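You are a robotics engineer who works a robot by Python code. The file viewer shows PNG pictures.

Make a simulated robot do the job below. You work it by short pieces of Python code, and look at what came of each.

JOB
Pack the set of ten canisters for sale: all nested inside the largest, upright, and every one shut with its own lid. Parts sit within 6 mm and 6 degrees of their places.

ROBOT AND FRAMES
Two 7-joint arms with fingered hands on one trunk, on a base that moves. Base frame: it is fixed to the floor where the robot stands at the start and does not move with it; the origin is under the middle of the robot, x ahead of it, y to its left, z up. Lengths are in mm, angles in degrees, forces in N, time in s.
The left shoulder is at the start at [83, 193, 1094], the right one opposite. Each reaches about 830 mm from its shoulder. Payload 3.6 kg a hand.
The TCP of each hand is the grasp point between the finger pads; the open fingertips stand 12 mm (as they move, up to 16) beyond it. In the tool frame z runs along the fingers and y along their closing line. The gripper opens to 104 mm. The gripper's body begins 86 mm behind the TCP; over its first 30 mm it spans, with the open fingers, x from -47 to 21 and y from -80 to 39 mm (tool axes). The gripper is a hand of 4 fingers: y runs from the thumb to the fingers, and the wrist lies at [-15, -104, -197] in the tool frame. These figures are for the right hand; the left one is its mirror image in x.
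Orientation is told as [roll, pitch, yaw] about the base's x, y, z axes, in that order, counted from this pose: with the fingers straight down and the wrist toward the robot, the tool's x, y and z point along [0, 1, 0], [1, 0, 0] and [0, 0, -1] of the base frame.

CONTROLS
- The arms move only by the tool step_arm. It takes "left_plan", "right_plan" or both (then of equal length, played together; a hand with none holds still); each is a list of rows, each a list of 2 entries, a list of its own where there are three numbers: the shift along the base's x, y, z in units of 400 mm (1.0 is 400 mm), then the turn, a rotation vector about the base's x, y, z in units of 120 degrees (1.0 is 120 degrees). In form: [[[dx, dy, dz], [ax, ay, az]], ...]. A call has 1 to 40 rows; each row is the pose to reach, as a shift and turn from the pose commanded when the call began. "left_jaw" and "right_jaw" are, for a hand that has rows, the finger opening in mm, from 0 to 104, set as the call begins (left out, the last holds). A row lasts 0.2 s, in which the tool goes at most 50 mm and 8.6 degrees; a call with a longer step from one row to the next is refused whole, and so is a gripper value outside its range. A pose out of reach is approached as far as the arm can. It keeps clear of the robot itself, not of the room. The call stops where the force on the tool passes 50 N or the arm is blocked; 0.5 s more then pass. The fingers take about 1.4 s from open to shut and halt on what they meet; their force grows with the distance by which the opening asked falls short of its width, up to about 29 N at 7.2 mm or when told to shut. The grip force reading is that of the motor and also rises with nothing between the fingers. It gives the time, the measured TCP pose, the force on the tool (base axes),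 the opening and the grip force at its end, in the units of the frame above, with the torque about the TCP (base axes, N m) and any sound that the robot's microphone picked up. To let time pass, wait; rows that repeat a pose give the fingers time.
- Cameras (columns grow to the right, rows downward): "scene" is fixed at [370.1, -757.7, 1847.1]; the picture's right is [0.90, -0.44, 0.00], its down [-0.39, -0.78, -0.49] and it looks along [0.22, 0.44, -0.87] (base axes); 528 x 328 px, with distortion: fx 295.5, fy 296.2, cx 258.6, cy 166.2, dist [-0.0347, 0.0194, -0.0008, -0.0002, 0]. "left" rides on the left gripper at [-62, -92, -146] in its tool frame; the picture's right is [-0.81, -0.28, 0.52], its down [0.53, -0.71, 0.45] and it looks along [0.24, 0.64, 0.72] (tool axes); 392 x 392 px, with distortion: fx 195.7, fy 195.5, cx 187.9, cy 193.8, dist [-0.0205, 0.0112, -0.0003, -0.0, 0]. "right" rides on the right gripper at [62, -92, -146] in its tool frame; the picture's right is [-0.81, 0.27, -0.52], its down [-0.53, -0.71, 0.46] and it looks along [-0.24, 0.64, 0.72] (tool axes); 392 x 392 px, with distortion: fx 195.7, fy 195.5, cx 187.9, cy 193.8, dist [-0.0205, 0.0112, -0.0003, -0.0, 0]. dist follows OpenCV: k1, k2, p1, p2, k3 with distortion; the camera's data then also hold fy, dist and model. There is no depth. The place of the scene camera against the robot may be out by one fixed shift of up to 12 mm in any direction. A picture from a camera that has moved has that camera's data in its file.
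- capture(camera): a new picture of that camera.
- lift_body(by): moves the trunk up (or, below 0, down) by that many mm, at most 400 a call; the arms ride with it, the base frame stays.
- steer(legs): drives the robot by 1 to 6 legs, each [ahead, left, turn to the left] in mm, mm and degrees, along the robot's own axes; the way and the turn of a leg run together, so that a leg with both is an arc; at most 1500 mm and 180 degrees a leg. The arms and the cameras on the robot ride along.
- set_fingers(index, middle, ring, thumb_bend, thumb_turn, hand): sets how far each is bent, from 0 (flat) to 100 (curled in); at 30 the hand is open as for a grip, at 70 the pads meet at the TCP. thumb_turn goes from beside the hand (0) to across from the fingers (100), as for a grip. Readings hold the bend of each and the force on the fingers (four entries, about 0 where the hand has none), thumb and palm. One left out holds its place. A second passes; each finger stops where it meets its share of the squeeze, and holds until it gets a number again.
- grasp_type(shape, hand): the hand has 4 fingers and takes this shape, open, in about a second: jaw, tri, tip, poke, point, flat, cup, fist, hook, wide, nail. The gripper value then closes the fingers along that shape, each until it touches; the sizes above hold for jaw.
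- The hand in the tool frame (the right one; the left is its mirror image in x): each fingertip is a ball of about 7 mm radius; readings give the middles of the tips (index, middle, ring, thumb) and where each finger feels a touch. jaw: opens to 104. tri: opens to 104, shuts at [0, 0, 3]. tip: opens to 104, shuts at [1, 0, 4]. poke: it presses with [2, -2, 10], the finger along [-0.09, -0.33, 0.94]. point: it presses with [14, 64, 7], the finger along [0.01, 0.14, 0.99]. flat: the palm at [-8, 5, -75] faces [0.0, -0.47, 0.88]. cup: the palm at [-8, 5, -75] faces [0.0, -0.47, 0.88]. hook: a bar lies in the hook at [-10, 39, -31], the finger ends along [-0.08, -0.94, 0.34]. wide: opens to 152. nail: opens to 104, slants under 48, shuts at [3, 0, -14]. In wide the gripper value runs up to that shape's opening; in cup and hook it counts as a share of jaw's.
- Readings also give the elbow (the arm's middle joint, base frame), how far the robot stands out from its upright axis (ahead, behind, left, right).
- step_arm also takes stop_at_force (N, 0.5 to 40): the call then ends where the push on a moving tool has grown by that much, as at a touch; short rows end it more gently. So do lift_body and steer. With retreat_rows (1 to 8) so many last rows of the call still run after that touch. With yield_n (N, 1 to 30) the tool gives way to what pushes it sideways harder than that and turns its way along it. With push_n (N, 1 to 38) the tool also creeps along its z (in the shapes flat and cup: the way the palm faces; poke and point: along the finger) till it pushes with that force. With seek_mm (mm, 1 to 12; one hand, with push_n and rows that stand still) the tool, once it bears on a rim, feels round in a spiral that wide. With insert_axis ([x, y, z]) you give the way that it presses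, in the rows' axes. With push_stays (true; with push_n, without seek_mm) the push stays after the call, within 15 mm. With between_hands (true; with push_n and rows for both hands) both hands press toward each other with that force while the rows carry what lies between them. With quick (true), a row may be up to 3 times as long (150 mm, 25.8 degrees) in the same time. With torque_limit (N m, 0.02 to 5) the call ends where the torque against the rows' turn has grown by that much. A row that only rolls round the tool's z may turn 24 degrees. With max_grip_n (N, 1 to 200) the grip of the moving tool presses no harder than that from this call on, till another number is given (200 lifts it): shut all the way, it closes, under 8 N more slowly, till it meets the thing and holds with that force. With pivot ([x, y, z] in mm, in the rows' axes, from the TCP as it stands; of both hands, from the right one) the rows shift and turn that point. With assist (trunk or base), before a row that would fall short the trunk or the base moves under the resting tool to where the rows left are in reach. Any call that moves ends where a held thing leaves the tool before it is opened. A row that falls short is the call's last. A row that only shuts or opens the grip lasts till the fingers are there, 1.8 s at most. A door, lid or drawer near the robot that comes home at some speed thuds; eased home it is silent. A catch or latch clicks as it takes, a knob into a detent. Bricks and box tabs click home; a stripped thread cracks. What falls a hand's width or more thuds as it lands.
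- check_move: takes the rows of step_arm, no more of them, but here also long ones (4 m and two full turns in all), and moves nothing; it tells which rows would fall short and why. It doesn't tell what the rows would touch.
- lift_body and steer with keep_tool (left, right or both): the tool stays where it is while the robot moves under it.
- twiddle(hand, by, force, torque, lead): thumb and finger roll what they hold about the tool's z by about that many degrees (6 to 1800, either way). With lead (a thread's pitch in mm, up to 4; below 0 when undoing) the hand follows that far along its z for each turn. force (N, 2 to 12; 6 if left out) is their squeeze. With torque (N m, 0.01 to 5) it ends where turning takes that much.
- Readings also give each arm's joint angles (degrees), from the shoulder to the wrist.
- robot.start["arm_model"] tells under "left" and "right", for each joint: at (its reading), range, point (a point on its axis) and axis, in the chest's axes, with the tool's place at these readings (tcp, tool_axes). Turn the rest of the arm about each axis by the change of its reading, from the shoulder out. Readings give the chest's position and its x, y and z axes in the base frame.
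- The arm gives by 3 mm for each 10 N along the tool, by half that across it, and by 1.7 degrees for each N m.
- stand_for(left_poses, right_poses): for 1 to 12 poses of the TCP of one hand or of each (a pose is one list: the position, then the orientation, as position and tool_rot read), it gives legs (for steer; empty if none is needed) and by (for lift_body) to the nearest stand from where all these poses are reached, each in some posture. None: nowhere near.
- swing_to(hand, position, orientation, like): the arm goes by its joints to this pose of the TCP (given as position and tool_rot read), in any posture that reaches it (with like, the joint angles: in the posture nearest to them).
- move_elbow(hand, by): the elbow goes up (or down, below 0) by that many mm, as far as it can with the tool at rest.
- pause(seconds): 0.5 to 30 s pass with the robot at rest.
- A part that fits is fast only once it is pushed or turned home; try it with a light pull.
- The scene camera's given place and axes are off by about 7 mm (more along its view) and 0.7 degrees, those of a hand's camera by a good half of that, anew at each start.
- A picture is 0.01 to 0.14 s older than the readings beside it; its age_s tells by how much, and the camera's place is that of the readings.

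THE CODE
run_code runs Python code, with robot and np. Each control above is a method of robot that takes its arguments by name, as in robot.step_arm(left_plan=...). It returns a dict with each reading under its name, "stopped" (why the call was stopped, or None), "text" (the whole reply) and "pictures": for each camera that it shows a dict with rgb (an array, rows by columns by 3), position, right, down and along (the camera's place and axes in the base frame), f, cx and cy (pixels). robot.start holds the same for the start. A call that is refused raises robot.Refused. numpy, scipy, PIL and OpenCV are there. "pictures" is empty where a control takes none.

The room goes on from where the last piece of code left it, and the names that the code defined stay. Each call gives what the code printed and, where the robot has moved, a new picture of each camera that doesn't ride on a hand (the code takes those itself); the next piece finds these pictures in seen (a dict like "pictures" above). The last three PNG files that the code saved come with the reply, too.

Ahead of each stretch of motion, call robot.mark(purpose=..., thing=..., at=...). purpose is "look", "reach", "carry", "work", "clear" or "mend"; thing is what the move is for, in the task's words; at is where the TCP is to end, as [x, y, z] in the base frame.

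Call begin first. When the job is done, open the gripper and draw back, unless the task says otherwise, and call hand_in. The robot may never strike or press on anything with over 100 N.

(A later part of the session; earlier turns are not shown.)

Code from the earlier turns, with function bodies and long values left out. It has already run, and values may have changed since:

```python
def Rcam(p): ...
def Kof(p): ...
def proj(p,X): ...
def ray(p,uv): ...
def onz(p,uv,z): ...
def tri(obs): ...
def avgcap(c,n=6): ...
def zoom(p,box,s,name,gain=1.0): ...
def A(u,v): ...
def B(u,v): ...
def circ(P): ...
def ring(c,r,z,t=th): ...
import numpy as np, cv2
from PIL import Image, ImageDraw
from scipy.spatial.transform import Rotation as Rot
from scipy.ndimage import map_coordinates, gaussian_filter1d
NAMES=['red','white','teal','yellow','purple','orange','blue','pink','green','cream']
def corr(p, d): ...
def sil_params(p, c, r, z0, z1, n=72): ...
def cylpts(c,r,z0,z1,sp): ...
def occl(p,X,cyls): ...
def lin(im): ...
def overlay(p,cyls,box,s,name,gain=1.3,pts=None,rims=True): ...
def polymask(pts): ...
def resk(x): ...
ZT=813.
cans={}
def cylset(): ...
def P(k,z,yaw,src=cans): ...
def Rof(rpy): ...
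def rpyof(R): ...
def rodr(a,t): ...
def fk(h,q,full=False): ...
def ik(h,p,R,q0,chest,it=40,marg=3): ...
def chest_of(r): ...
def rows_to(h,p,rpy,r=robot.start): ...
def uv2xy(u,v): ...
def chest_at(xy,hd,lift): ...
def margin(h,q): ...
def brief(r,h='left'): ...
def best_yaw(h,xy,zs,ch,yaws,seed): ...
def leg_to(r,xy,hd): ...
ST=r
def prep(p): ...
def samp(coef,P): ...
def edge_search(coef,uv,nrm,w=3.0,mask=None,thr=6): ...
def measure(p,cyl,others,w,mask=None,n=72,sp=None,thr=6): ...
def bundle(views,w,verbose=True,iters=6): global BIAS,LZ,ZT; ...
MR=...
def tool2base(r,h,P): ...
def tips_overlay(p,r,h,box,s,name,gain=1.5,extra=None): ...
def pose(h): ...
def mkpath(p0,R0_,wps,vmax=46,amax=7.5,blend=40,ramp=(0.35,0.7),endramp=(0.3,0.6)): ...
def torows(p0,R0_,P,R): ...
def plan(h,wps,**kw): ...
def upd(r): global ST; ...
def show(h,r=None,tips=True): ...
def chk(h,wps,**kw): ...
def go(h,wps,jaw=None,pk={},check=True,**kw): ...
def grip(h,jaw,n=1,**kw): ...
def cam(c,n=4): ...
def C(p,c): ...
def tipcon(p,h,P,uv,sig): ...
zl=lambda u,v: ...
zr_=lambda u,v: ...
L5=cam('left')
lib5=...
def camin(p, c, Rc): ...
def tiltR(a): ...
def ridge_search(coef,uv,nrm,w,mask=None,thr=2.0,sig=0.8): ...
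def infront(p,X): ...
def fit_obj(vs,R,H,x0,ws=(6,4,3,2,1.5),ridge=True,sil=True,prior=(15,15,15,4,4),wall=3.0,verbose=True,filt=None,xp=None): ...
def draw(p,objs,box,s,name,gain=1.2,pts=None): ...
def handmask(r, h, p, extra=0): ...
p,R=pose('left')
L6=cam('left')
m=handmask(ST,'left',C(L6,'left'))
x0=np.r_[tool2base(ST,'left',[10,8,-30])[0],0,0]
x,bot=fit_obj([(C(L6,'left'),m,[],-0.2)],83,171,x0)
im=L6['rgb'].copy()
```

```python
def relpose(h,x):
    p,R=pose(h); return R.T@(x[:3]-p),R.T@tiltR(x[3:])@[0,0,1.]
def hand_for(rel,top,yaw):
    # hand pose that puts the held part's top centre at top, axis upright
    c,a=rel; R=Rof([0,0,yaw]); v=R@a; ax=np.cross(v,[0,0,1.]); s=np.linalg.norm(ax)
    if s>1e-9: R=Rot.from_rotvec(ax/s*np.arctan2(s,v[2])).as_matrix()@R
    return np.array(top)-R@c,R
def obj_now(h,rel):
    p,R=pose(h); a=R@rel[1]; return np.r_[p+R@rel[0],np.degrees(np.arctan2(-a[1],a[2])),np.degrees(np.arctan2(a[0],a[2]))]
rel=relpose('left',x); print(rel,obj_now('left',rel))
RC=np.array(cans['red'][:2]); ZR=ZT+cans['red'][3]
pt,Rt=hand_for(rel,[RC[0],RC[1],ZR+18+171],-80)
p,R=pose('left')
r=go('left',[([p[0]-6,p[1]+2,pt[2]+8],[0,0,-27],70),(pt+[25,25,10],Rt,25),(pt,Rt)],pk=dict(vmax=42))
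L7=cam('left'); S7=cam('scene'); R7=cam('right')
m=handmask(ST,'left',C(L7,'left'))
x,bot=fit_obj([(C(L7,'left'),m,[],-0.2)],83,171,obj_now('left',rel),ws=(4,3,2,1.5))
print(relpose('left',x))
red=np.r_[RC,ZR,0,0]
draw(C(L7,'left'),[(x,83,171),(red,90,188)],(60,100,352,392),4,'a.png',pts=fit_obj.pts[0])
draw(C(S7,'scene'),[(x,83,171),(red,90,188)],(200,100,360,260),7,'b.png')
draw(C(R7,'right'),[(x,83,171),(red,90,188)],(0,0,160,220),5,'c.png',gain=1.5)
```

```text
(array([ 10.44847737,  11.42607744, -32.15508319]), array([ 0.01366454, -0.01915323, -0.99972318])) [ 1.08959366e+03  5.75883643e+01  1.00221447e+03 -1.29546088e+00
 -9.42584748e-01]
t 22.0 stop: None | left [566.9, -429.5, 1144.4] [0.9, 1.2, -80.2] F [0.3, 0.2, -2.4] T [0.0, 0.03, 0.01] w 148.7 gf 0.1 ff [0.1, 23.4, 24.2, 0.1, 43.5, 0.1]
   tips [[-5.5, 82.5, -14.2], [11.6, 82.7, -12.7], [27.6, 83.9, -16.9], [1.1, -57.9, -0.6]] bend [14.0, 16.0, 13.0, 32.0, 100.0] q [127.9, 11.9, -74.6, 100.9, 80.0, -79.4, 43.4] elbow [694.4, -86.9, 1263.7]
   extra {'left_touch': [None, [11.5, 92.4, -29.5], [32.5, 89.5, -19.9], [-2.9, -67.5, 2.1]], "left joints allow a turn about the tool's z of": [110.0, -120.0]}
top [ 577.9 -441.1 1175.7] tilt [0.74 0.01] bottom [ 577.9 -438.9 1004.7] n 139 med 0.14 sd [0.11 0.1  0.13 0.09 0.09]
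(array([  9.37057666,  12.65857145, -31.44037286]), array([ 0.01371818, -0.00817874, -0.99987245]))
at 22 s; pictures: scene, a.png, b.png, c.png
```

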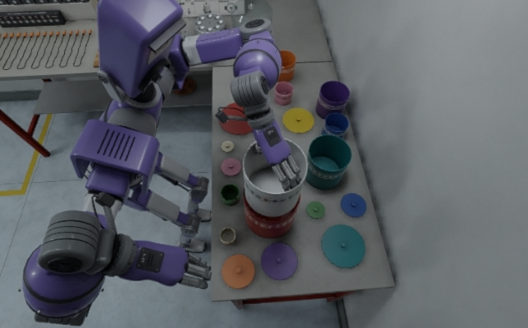

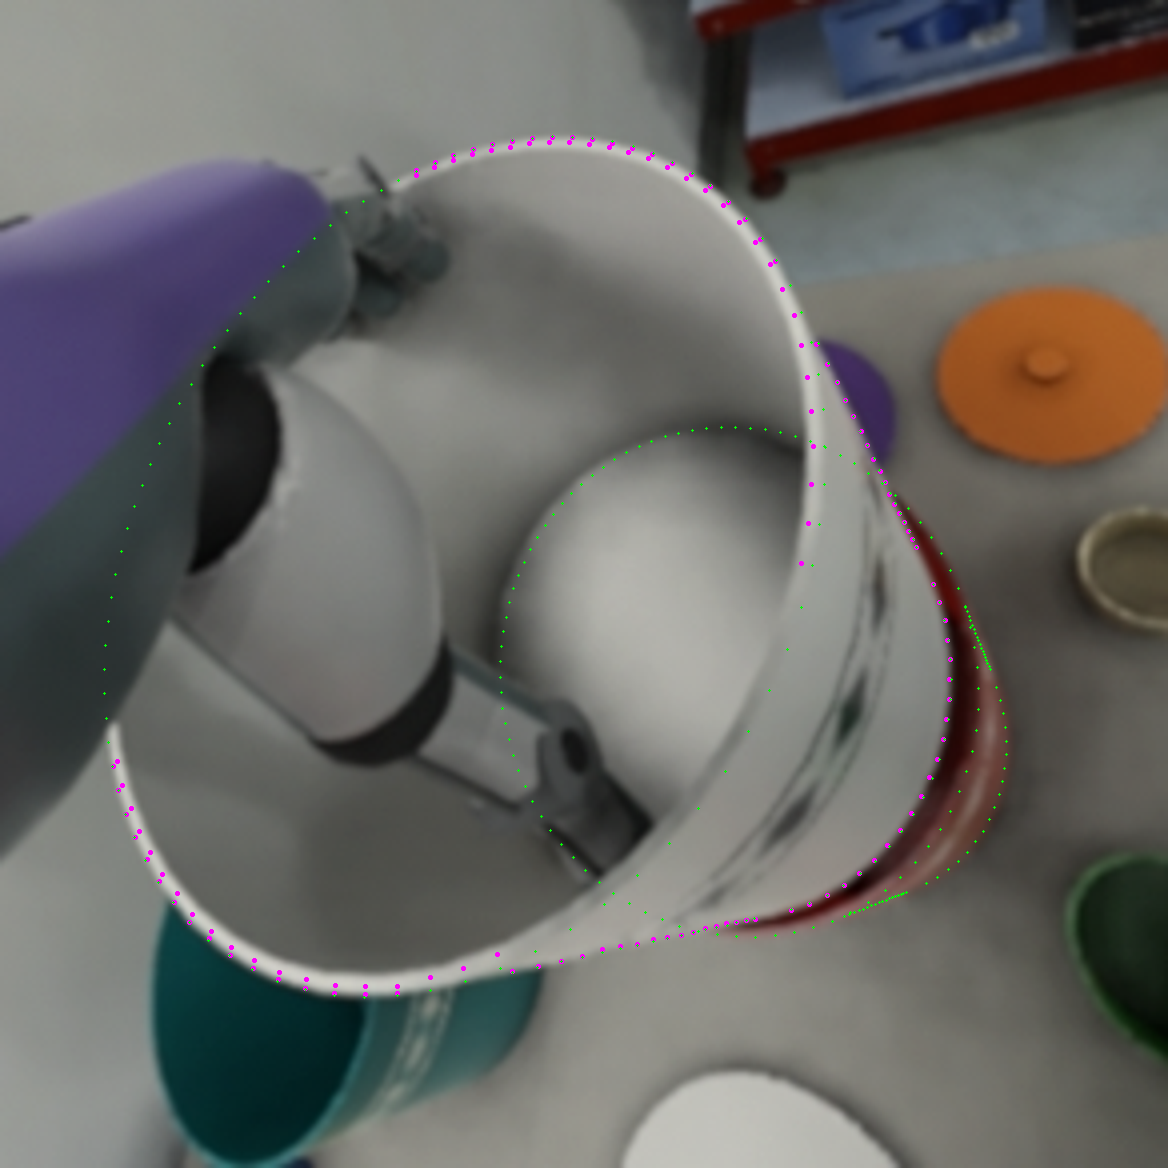

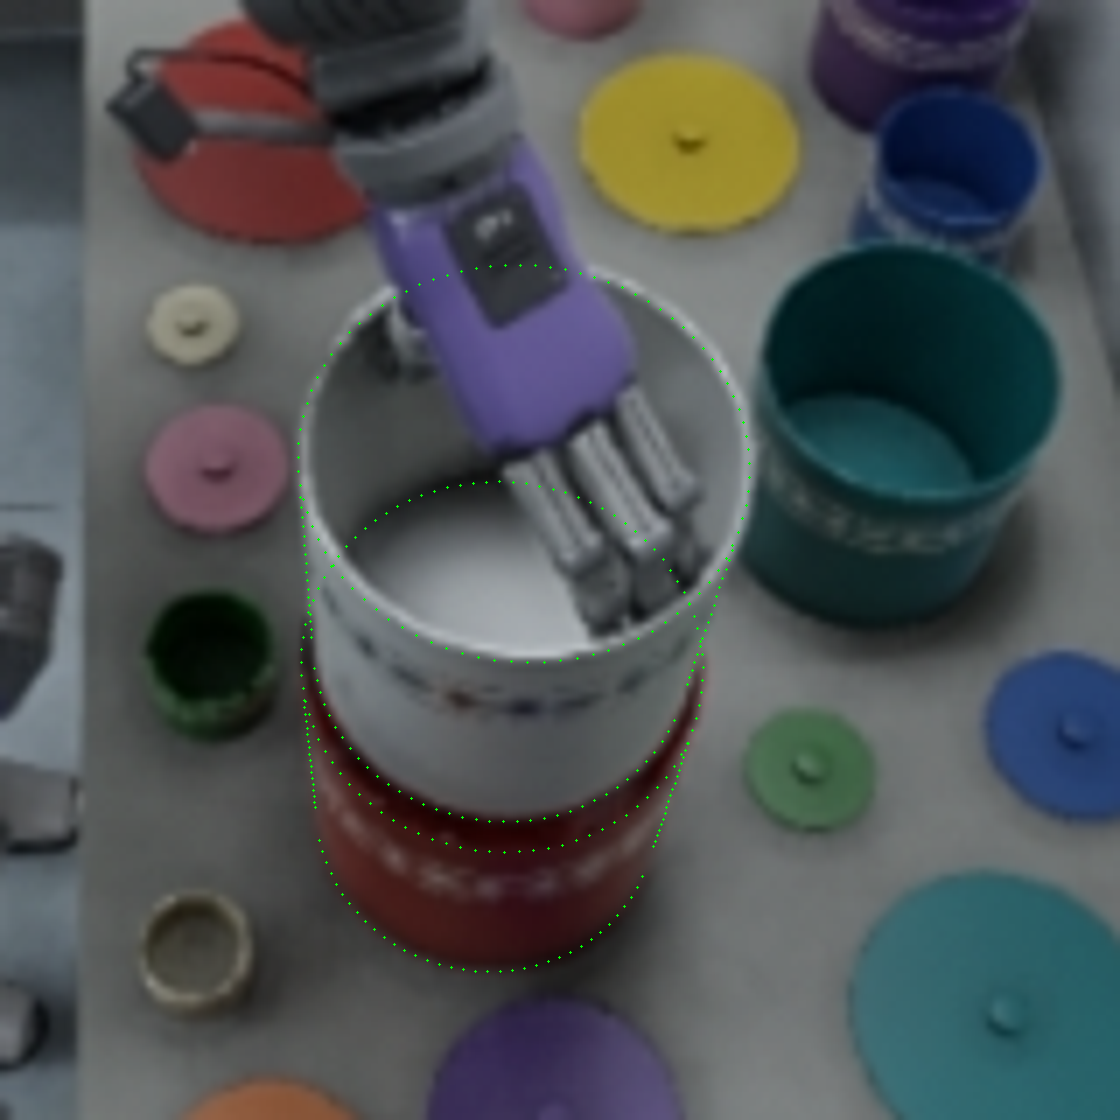

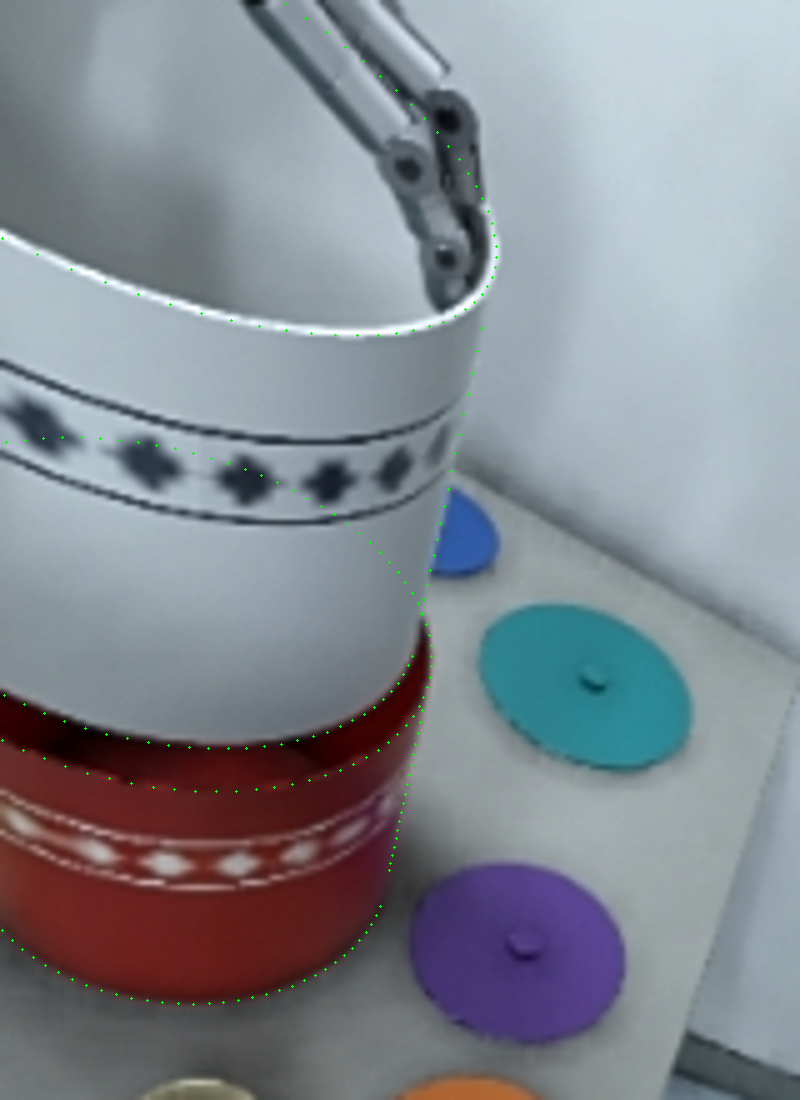

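```python
rel=relpose('left',x)
p1,R1_=hand_for(rel,[RC[0],RC[1],ZR+4+171],-80)
p2,_=hand_for(rel,[RC[0],RC[1],ZT+3+9+171],-80)
r=go('left',[(p1,R1_,5),(p2,R1_)],pk=dict(vmax=24,ramp=(0.3,0.4,0.5,0.7),endramp=(0.25,0.5,0.75)))
print(obj_now('left',rel).round(1))
if r['stopped'] is None:
    p3,_=hand_for(rel,[RC[0],RC[1],ZT+3-6+171],-80)
    r=go('left',[(p3,R1_)],pk=dict(vmax=2.5,ramp=(),endramp=()),stop_at_force=3)
    print(obj_now('left',rel).round(1))
L8=cam('left'); S8=cam('scene'); R8=cam('right')
m=handmask(ST,'left',C(L8,'left'))
x,bot=fit_obj([(C(L8,'left'),m,[],-0.2)],83,171,obj_now('left',rel),ws=(3,2,1.5),sil=False)
draw(C(L8,'left'),[(x,83,171),(red,90,188)],(60,100,352,392),4,'a.png',pts=fit_obj.pts[0])
draw(C(R8,'right'),[(x,83,171),(red,90,188)],(0,0,160,220),5,'c.png',gain=1.5)
```

```text
t 25.0 stop: None | left [568.2, -429.0, 949.4] [0.4, 0.3, -80.2] F [0.2, -0.1, -3.5] T [0.03, 0.02, 0.01] w 148.7 gf 0.0 ff [0.0, 22.4, 22.4, 0.1, 41.6, 0.0]
   tips [[-5.5, 82.5, -14.2], [11.6, 82.7, -12.7], [27.8, 82.7, -16.8], [1.1, -57.9, -0.6]] bend [14.0, 16.0, 13.0, 32.0, 100.0] q [107.7, 15.1, -90.0, 108.0, 54.0, -65.8, 50.8] elbow [705.5, -74.0, 1151.8]
   extra {'left_touch': [None, [11.1, 93.4, -30.0], [31.6, 89.2, -20.8], [-2.3, -67.4, 2.3]], "left joints allow a turn about the tool's z of": [140.0, -130.0]}
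[ 5.794e+02 -4.401e+02  9.808e+02 -2.000e-01  4.000e-01]
t 26.8 stop: stopped in row 6 (left hand): the force on the tool changed by as much as was asked; the commanded pose now lies on the row's line, as far along as the tool got | left [567.4, -429.3, 941.7] [0.5, 0.3, -79.8] F [0.9, 0.4, -0.5] T [-0.14, 0.05, 0.05] w 148.8 gf 0.1 ff [0.0, 25.3, 20.9, 0.1, 42.6, 0.0]
   tips [[-5.5, 82.5, -14.2], [11.6, 82.7, -12.7], [27.8, 82.7, -16.8], [1.3, -59.6, -0.3]] bend [14.0, 16.0, 13.0, 32.0, 100.0] q [106.6, 15.0, -90.5, 108.1, 52.0, -65.8, 51.9] elbow [703.5, -75.6, 1143.5]
   extra {'left_touch': [None, [10.5, 92.2, -30.3], [32.4, 89.1, -19.7], [-2.9, -67.3, 0.6]], "left joints allow a turn about the tool's z of": [140.0, -130.0], 'stopped in row 6 (left hand)': "the force on the tool changed by as much as was asked; the commanded pose now lies on the row's line, as far along as the tool got"}
[ 5.786e+02 -4.403e+02  9.732e+02 -2.000e-01  3.000e-01]
top [ 578.4 -438.4  974.6] tilt [0.12 0.34] bottom [ 577.4 -438.   803.6] n 47 med 0.1 sd [0.13 0.14 0.17 0.29 0.27]
at 27 s; pictures: scene, a.png, c.png
```

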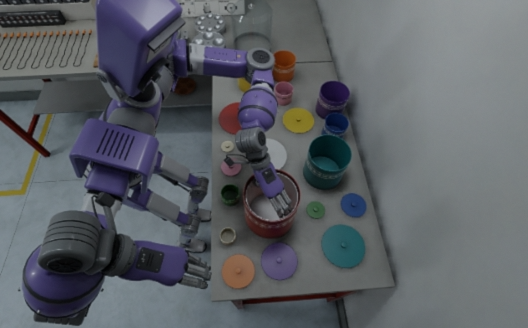

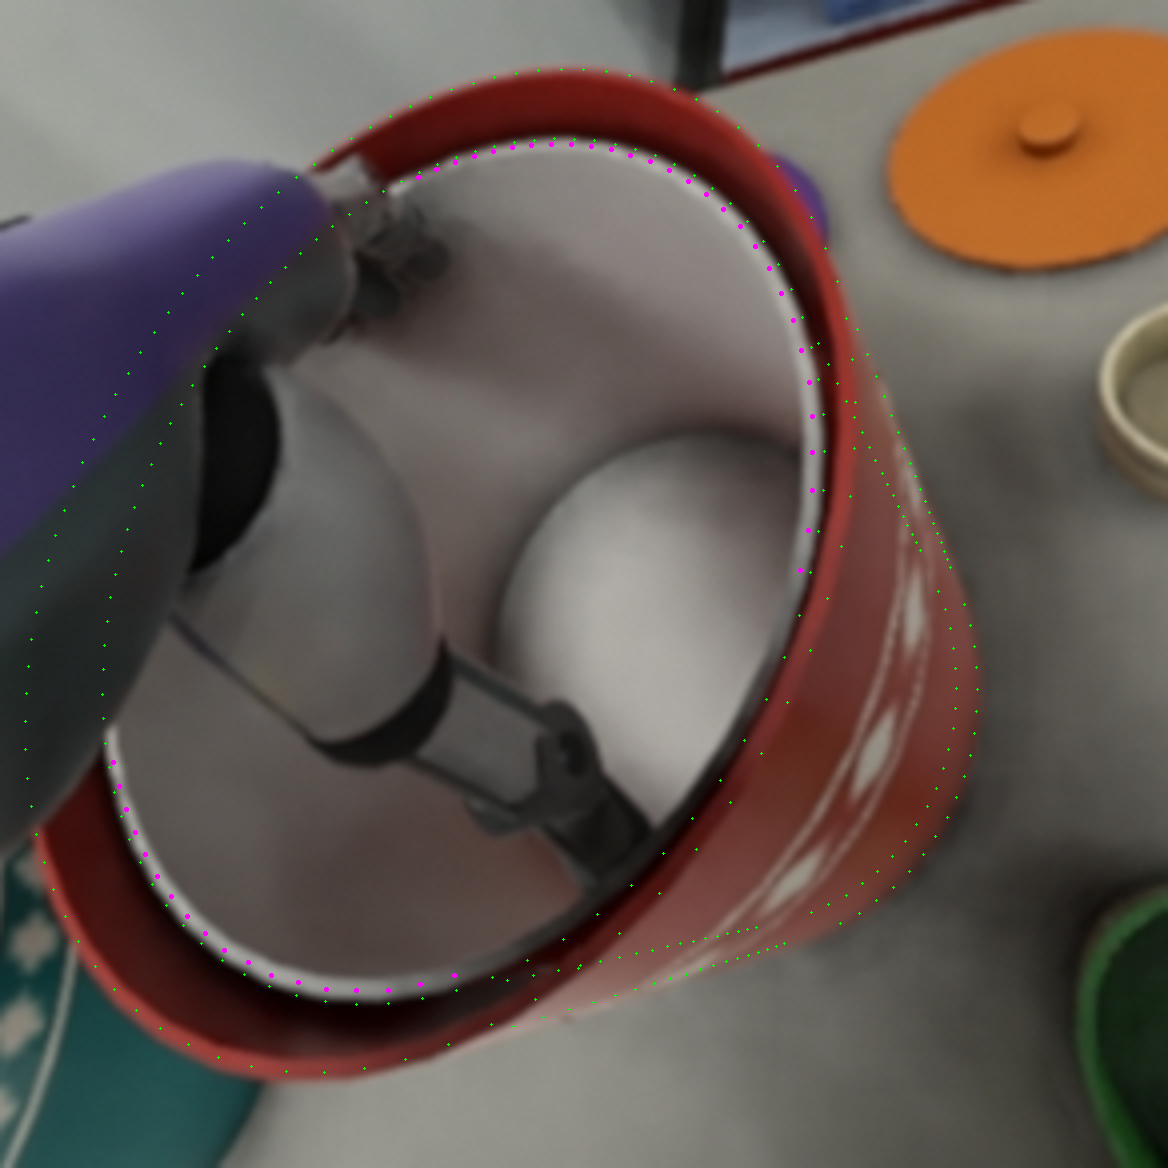

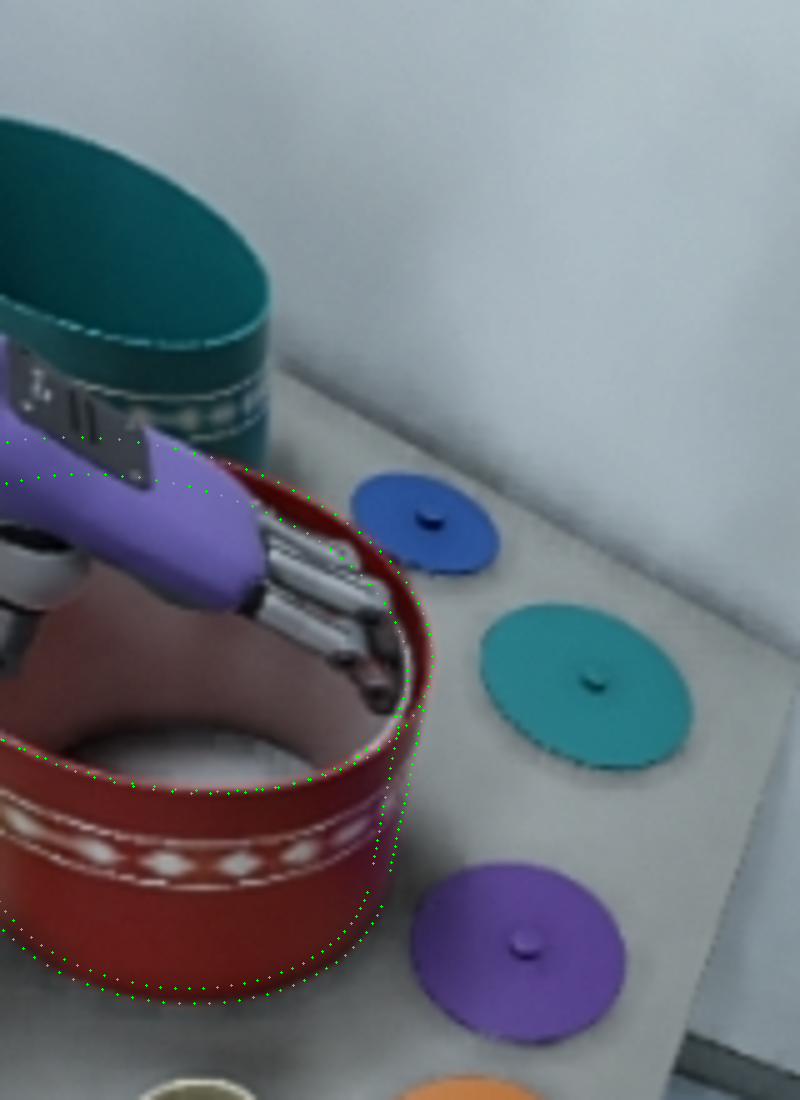

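```python
robot.mark(purpose='clear',thing='white canister',at=[567,-429,1030])
r=upd(robot.set_fingers(thumb_bend=38,hand='left')); show('left')
```

```text
t 28.1 stop: None | left [567.3, -428.4, 942.3] [0.7, 0.4, -79.7] F [-0.9, -0.2, -0.9] T [-0.04, 0.04, -0.02] w 117.5 gf 3.7 ff [0.0, 0.1, 5.1, 0.0, 3.8, 0.1]
   tips [[-5.5, 82.5, -14.2], [10.8, 96.5, -20.7], [30.0, 95.4, -26.7], [9.9, -47.8, 2.7]] bend [14.0, 7.0, 2.0, 32.0, 100.0] q [106.6, 14.9, -90.5, 108.2, 52.1, -65.9, 51.9] elbow [703.5, -75.6, 1143.5]
   extra {'left_mean force': [-0.23, 0.23, 0.23], 'left_touch': [None, None, [33.0, 101.9, -22.8], [6.7, -55.9, 9.2]], 'right_mean force': [0.1, 0.06, 0.03]}
at 28 s; pictures: scene
```

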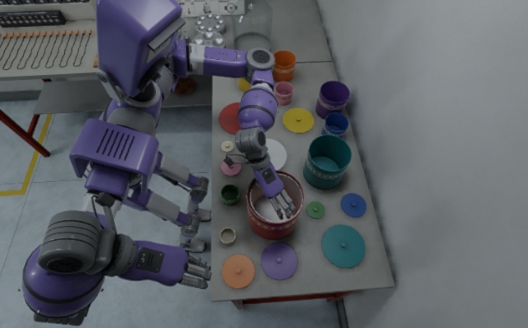

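```python
L9=cam('left'); S9=cam('scene'); R9=cam('right')
m=handmask(ST,'left',C(L9,'left'))
d=(Rof(ST['left_tool_rot'])@[3,11,0])
xw,_=fit_obj([(C(L9,'left'),m,[],-0.2)],83,171,np.r_[578.4+d[0],-438.4+d[1],974,0,0],ws=(6,4,3,2,1.5),sil=False,prior=(10,10,1,.5,.5))
pw=fit_obj.pts[0]
xr,_=fit_obj([(C(L9,'left'),m,[],-0.2),(C(S9,'scene'),None,[],-0.15),(C(R9,'right'),MR,[],-0.2)],90,188,np.r_[578.4+d[0]*.6,-440+d[1]*.6,987,0,0],ws=(6,4,3,2,1.5),ridge=False,prior=(10,10,1,.5,.5))
draw(C(L9,'left'),[(xw,83,171),(xr,90,188)],(60,100,352,392),4,'a.png',pts=pw)
draw(C(R9,'right'),[(xw,83,171),(xr,90,188)],(0,0,160,220),5,'c.png',gain=1.5)
```

```text
top [ 585.2 -446.8  973.9] tilt [-0.12 -0.29] bottom [ 586.1 -447.1  802.9] n 23 med 0.6 sd [0.45 0.52 0.35 0.43 0.47]
top [ 586.1 -449.3  985.9] tilt [0.01 0.09] bottom [ 585.8 -449.3  797.9] n 284 med 0.21 sd [0.22 0.17 0.18 0.09 0.12]
at 28 s; pictures: a.png, c.png
```

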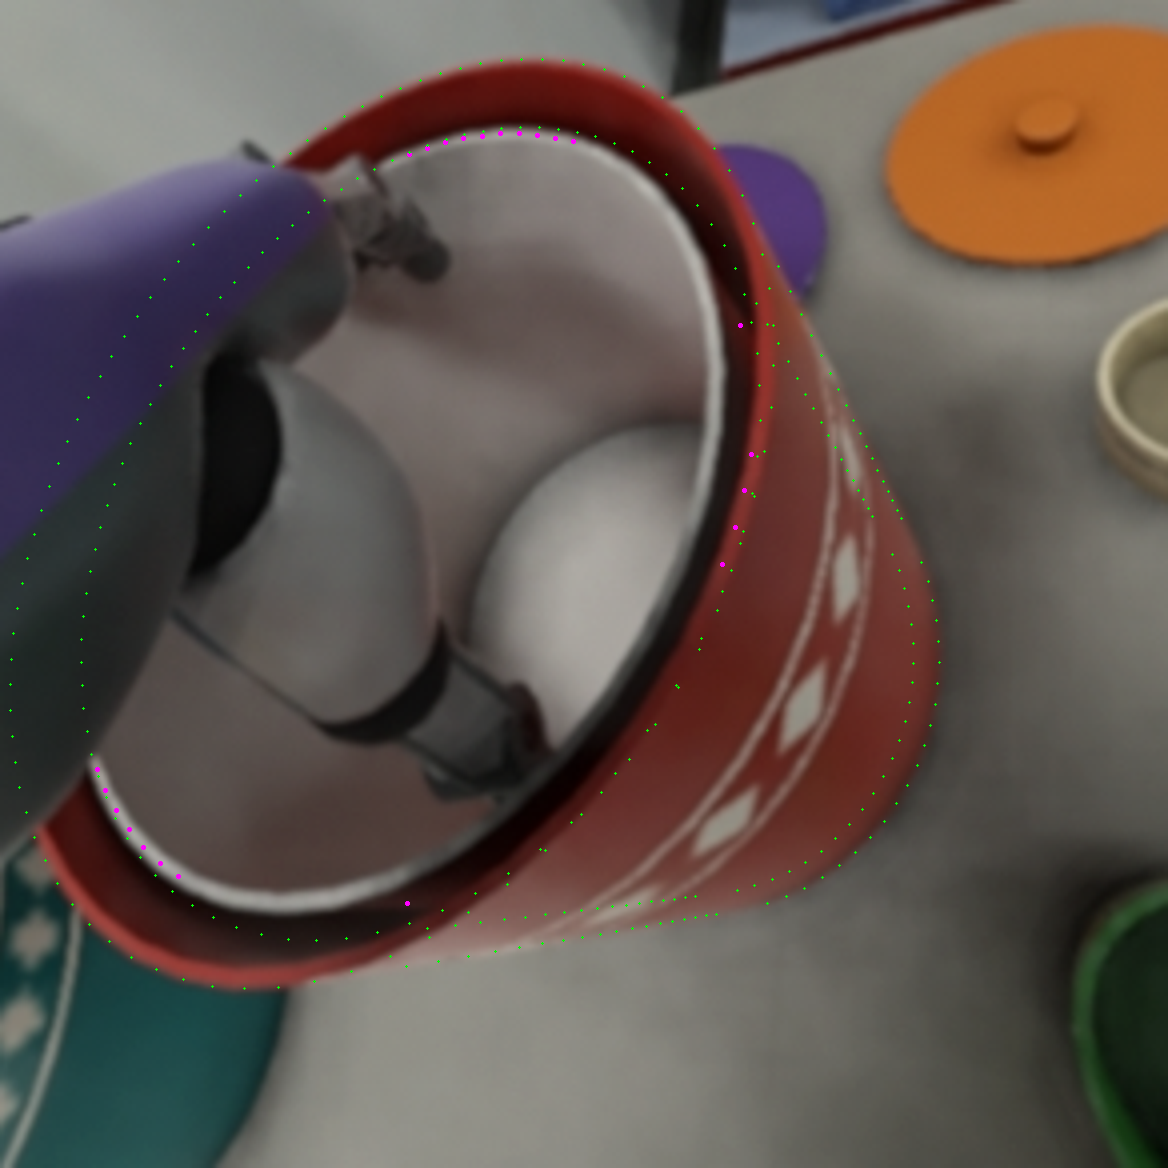

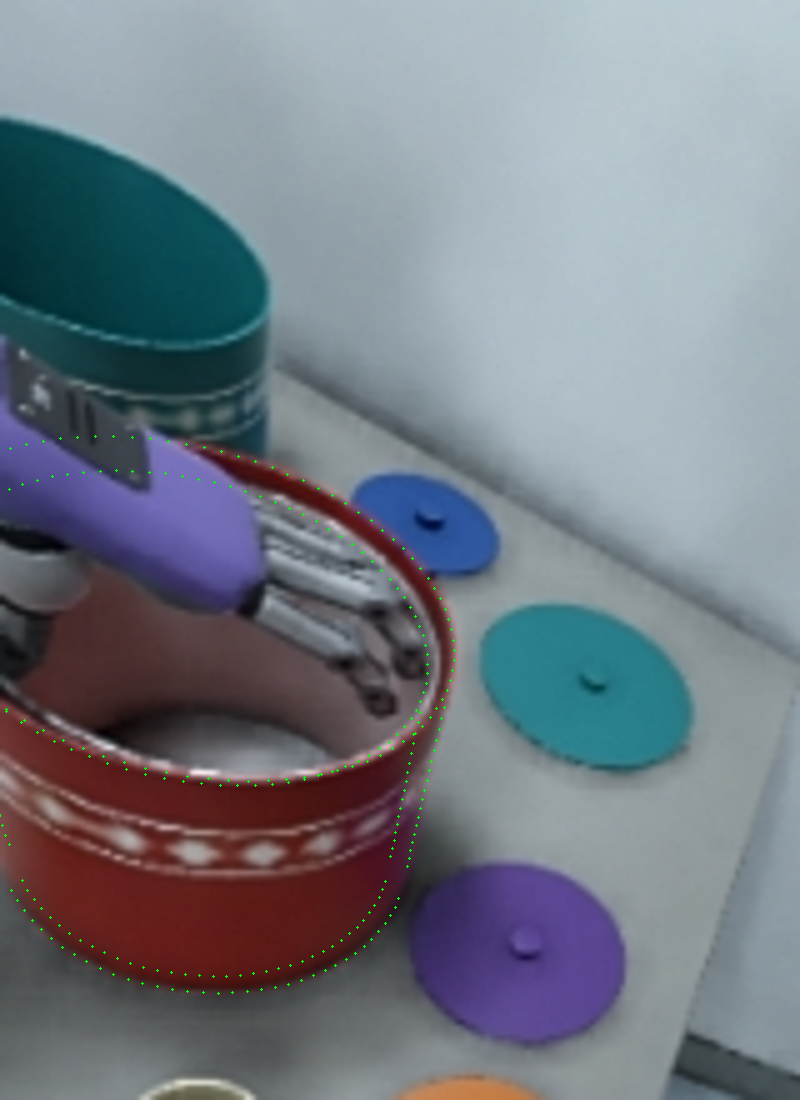

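```python
lib6=r'''
from scipy.ndimage import gaussian_filter
def ring_grid(p,mask,R,z,c,span=12,step=1.0,occ=(),wall=3.0,d=3.5):
    g=p['f32'].mean(-1); t=np.linspace(0,2*np.pi,120,endpoint=False); best=[]
    def smp(X):
        uv=proj(p,X); return map_coordinates(g,[uv[:,1],uv[:,0]],order=1,mode='nearest'),uv
    for dx in np.arange(-span,span+.1,step):
        for dy in np.arange(-span,span+.1,step):
            cc=np.array(c)+[dx,dy]; a,uv=smp(ring(cc,R-wall/2,z,t)); b,_=smp(ring(cc,R-wall/2-d,z,t)); e,_=smp(ring(cc,R-wall/2+d,z,t))
            ok=(uv>2).all(1)&(uv[:,0]<g.shape[1]-3)&(uv[:,1]<g.shape[0]-3)
            if mask is not None: ok&=~mask[np.clip(uv[:,1].astype(int),0,391),np.clip(uv[:,0].astype(int),0,391)]
            s=np.clip(np.minimum(a-b,a-e)/(a+10),-0.05,0.25); best.append((s[ok].sum(),cc[0],cc[1]))
    return max(best)
def hidden_by_wall(p,X,c,Rin,ztop):
    # points inside an open can that its wall hides
    Cp=p['position']; t=(ztop-Cp[2])/(X[:,2]-Cp[2]); Y=Cp+(X-Cp)*t[:,None]
    return np.linalg.norm(Y[:,:2]-c,axis=1)>Rin
'''
open('lib6.py','w').write(lib6); exec(lib6)
b=ring_grid(C(L9,'left'),m,83,973.5,[586,-449]); print(b)
xw,_=fit_obj([(C(L9,'left'),m,[],-0.2)],83,171,np.r_[b[1],b[2],973.5,0,0],ws=(2,1.5),sil=False,prior=(10,10,1,.3,.3))
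draw(C(L9,'left'),[(xw,83,171),(xr,90,188)],(60,100,352,392),4,'a.png',pts=fit_obj.pts[0])
xr2,_=fit_obj([(C(L9,'left'),m,[],-0.2)],90,188,xr,ws=(2,1.5),prior=(10,10,1,.3,.3))
print(xw[:2]-xr2[:2])
```

```text
(np.float64(10.440968058985959), np.float64(590.0), np.float64(-450.0))
top [ 589.5 -450.4  973.9] tilt [ 0.39 -0.03] bottom [ 589.6 -449.2  802.9] n 44 med 0.23 sd [0.15 0.14 0.22 0.22 0.22]
top [ 586.  -449.1  985.7] tilt [-0.09  0.17] bottom [ 585.4 -449.4  797.7] n 105 med 0.22 sd [0.12 0.11 0.16 0.08 0.09]
[ 3.50833811 -1.24467687]
at 28 s; pictures: a.png
```

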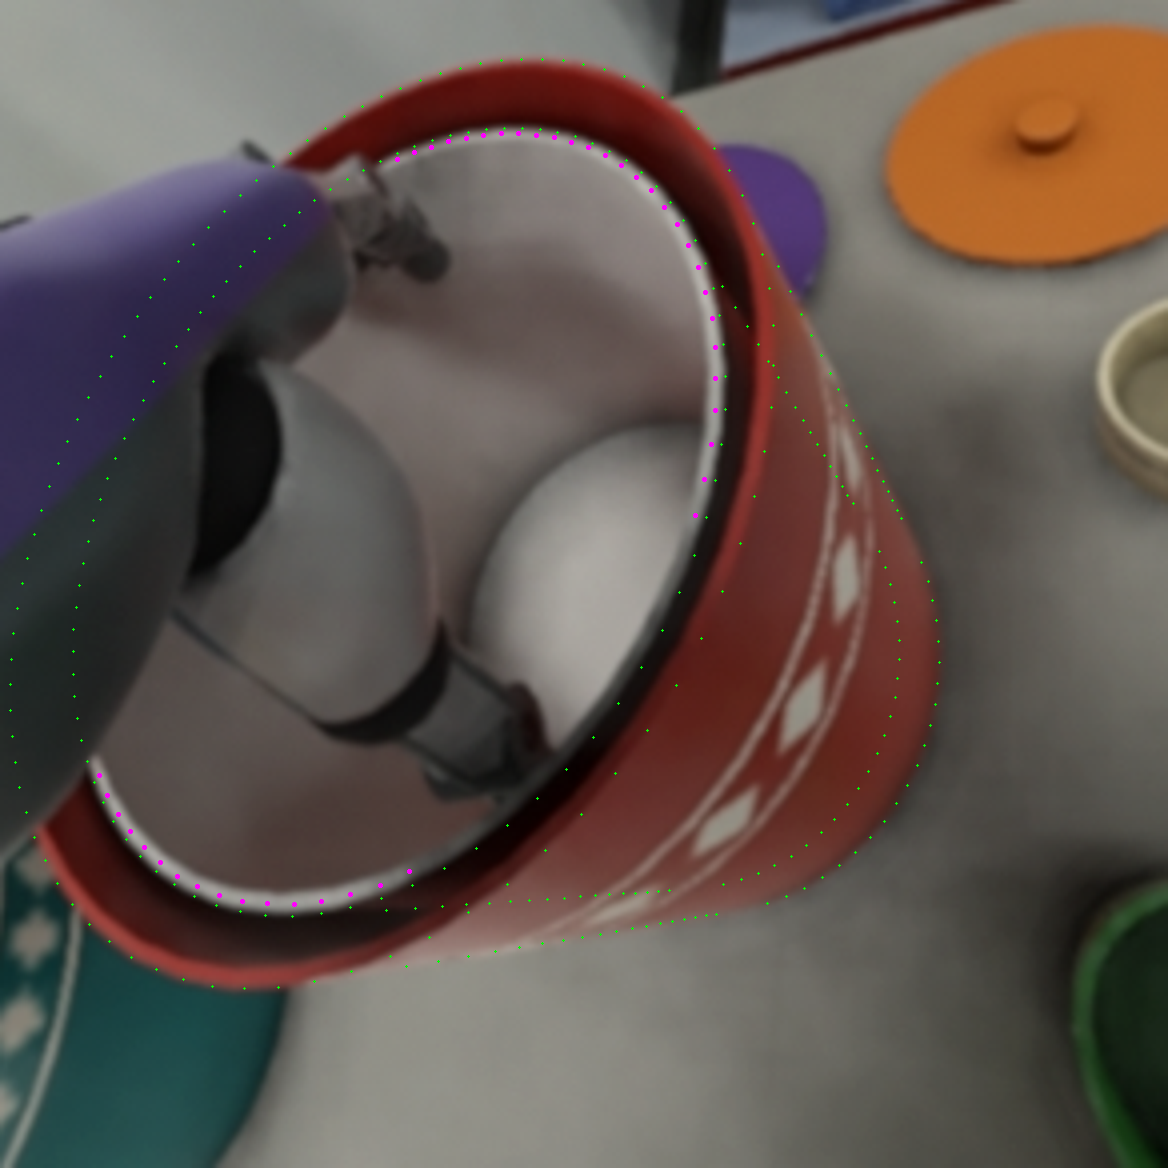

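```python
p,R=pose('left')
robot.mark(purpose='mend',thing='white canister',at=[float(p[0]-3.6),float(p[1]+1),float(p[2])])
r=go('left',[(p+[-3.8,1.0,0],None)],pk=dict(vmax=2,ramp=(),endramp=()))
robot.mark(purpose='clear',thing='white canister',at=[567,-429,1030])
r=upd(robot.set_fingers(index=32,middle=32,ring=32,hand='left')); show('left')
L9=cam('left')
m=handmask(ST,'left',C(L9,'left'))
b=ring_grid(C(L9,'left'),m,83,973.5,[586,-449],span=8); print(b)
xw,_=fit_obj([(C(L9,'left'),m,[],-0.2)],83,171,np.r_[b[1],b[2],973.5,0,0],ws=(2,1.5),sil=False,prior=(10,10,1,.3,.3))
xr,_=fit_obj([(C(L9,'left'),m,[],-0.2)],90,188,xr,ws=(4,3,2,1.5),prior=(10,10,1,.3,.3))
print(xw[:2]-xr[:2])
draw(C(L9,'left'),[(xw,83,171),(xr,90,188)],(60,100,352,392),4,'a.png',pts=fit_obj.pts[0])
```

```text
t 29.3 stop: None | left [563.5, -428.2, 941.5] [0.7, 0.3, -79.6] F [-0.1, -0.3, -0.2] T [-0.04, 0.03, 0.03] w 116.0 gf 1.9 ff [0.0, 0.1, 2.0, 0.0, 1.8, 0.0]
   tips [[-5.5, 82.5, -14.2], [10.8, 96.5, -20.7], [33.0, 97.4, -28.6], [14.4, -45.6, 3.1]] bend [14.0, 7.0, 0.0, 32.0, 100.0] q [106.5, 14.8, -90.5, 108.7, 51.7, -66.4, 52.6] elbow [706.4, -75.7, 1148.1]
   extra {'left_touch': [None, None, [36.1, 105.3, -24.8], [12.0, -53.7, 8.6]], "left joints allow a turn about the tool's z of": [140.0, -130.0]}
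t 30.6 stop: None | left [563.4, -428.4, 942.0] [0.7, 0.4, -79.7] F [0.0, -0.4, 0.3] T [0.04, 0.02, 0.01] w 91.5 gf 0.1 ff [0.0, 0.0, 0.0, 0.1, 0.6, 0.0]
   tips [[-6.2, 57.7, 3.0], [12.0, 58.8, 2.6], [31.8, 94.6, -21.5], [25.2, -43.1, -0.8]] bend [31.0, 30.0, 4.0, 8.0, 100.0] q [106.6, 14.7, -90.5, 108.7, 51.9, -66.5, 52.4] elbow [706.4, -75.7, 1148.1]
   extra {'left_mean force': [-0.14, -0.02, 0.1], 'left_touch': [None, None, None, [19.9, -53.9, -21.9]], 'right_mean force': [0.04, 0.06, -0.02]}
(np.float64(11.588670197691501), np.float64(589.0), np.float64(-449.0))
top [ 588.8 -449.6  973.6] tilt [-0.03  0.21] bottom [ 588.2 -449.7  802.6] n 46 med 0.11 sd [0.15 0.13 0.2  0.19 0.22]
top [ 585.6 -449.4  986.7] tilt [-0.15  0.21] bottom [ 584.9 -449.9  798.7] n 105 med 0.17 sd [0.12 0.12 0.16 0.08 0.09]
[ 3.14494622 -0.25335779]
at 31 s; pictures: scene, a.png
```

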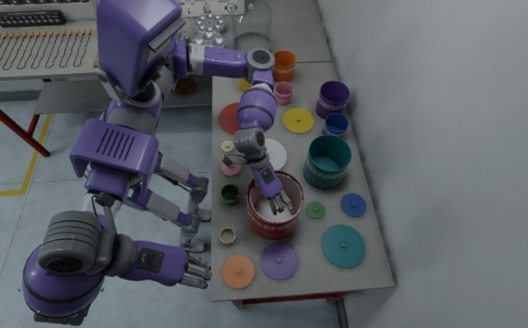

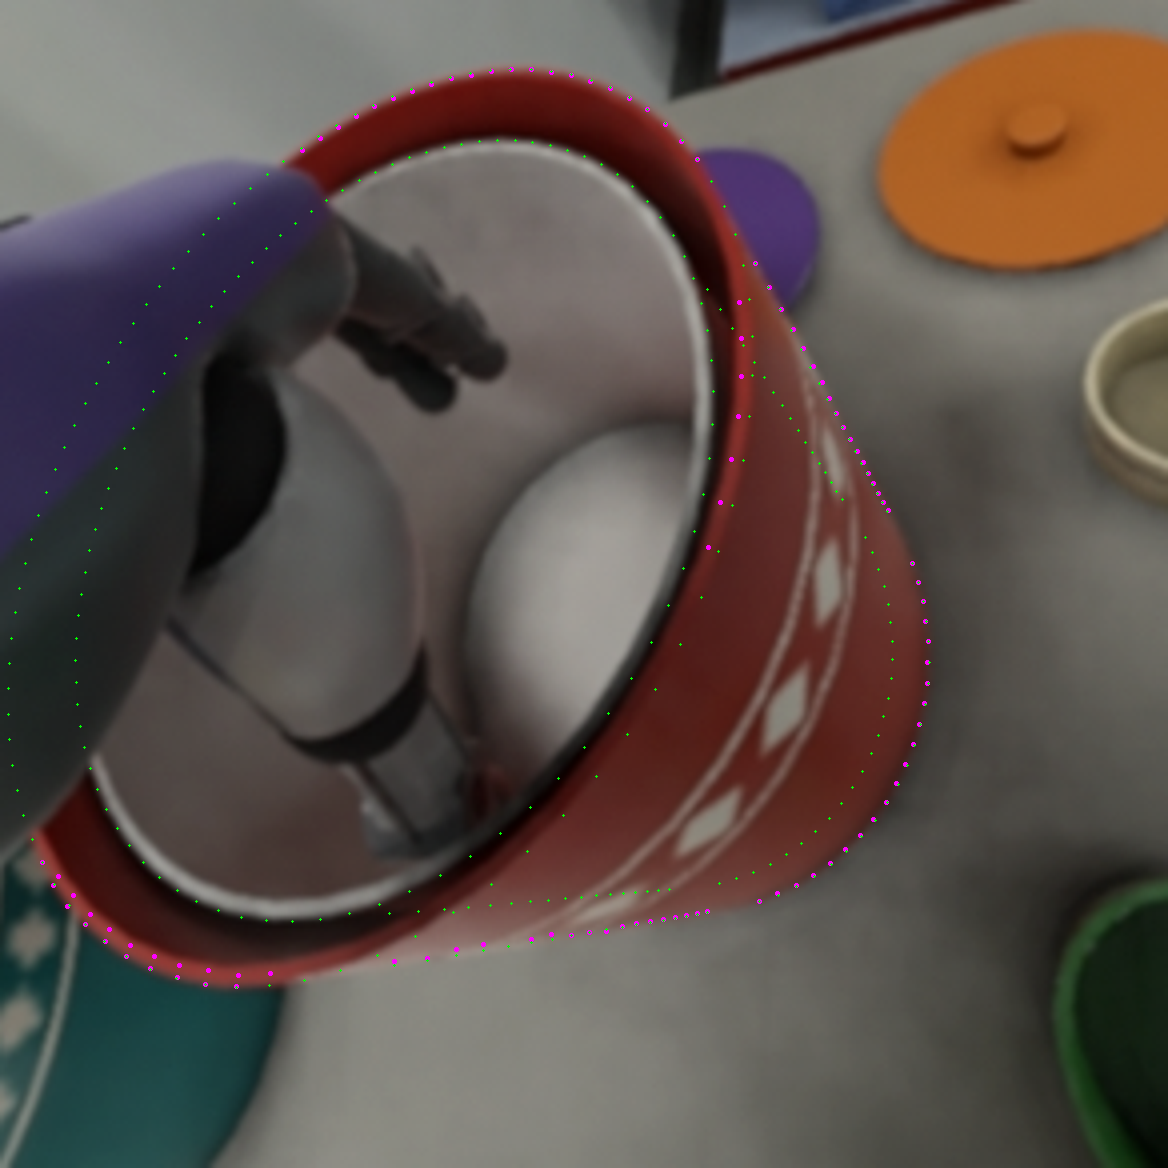

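```python
r=grip('left',66)
L9=cam('left')
m=handmask(ST,'left',C(L9,'left'))
b=ring_grid(C(L9,'left'),m,83,973.5,[586,-449],span=8); print(b)
xw,_=fit_obj([(C(L9,'left'),m,[],-0.2)],83,171,np.r_[b[1],b[2],973.5,0,0],ws=(2,1.5),sil=False,prior=(10,10,1,.3,.3))
xr,_=fit_obj([(C(L9,'left'),m,[],-0.2)],90,188,xr,ws=(4,3,2,1.5),prior=(10,10,1,.3,.3))
print(xw[:2]-xr[:2])
draw(C(L9,'left'),[(xw,83,171),(xr,90,188)],(60,100,352,392),4,'a.png',pts=fit_obj.pts[0])
R9=cam('right'); zoom(R9,(0,40,130,180),8,'b.png',1.5)
```

```text
t 32.4 stop: None | left [563.4, -428.3, 941.9] [0.7, 0.4, -79.7] F [-1.2, -0.4, -0.3] T [0.01, -0.02, 0.01] w 60.1 gf 0.1 ff [0.1, 0.0, 0.1, 0.1, 0.1, 0.0]
   tips [[-5.7, 36.3, 3.9], [10.9, 38.1, 4.2], [27.6, 41.0, -0.1], [0.2, -35.5, 3.1]] bend [47.0, 46.0, 44.0, 47.0, 99.0] q [106.6, 14.7, -90.5, 108.7, 51.9, -66.5, 52.4] elbow [706.4, -75.7, 1148.1]
   extra {'left_mean force': [0.04, -0.39, -0.11], 'right_mean force': [0.02, -0.02, -0.12], "left joints allow a turn about the tool's z of": [140.0, -130.0]}
(np.float64(4.117328385286221), np.float64(583.0), np.float64(-441.0))
top [ 580.9 -438.2  973.7] tilt [-0.04  0.23] bottom [ 580.2 -438.3  802.7] n 46 med 0.13 sd [0.16 0.17 0.19 0.21 0.22]
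top [ 583.3 -447.2  983.7] tilt [0.   0.54] bottom [ 581.6 -447.2  795.7] n 60 med 0.43 sd [0.21 0.34 0.31 0.19 0.12]
[-2.37809078  9.00116648]
at 32 s; pictures: scene, a.png, b.png
```

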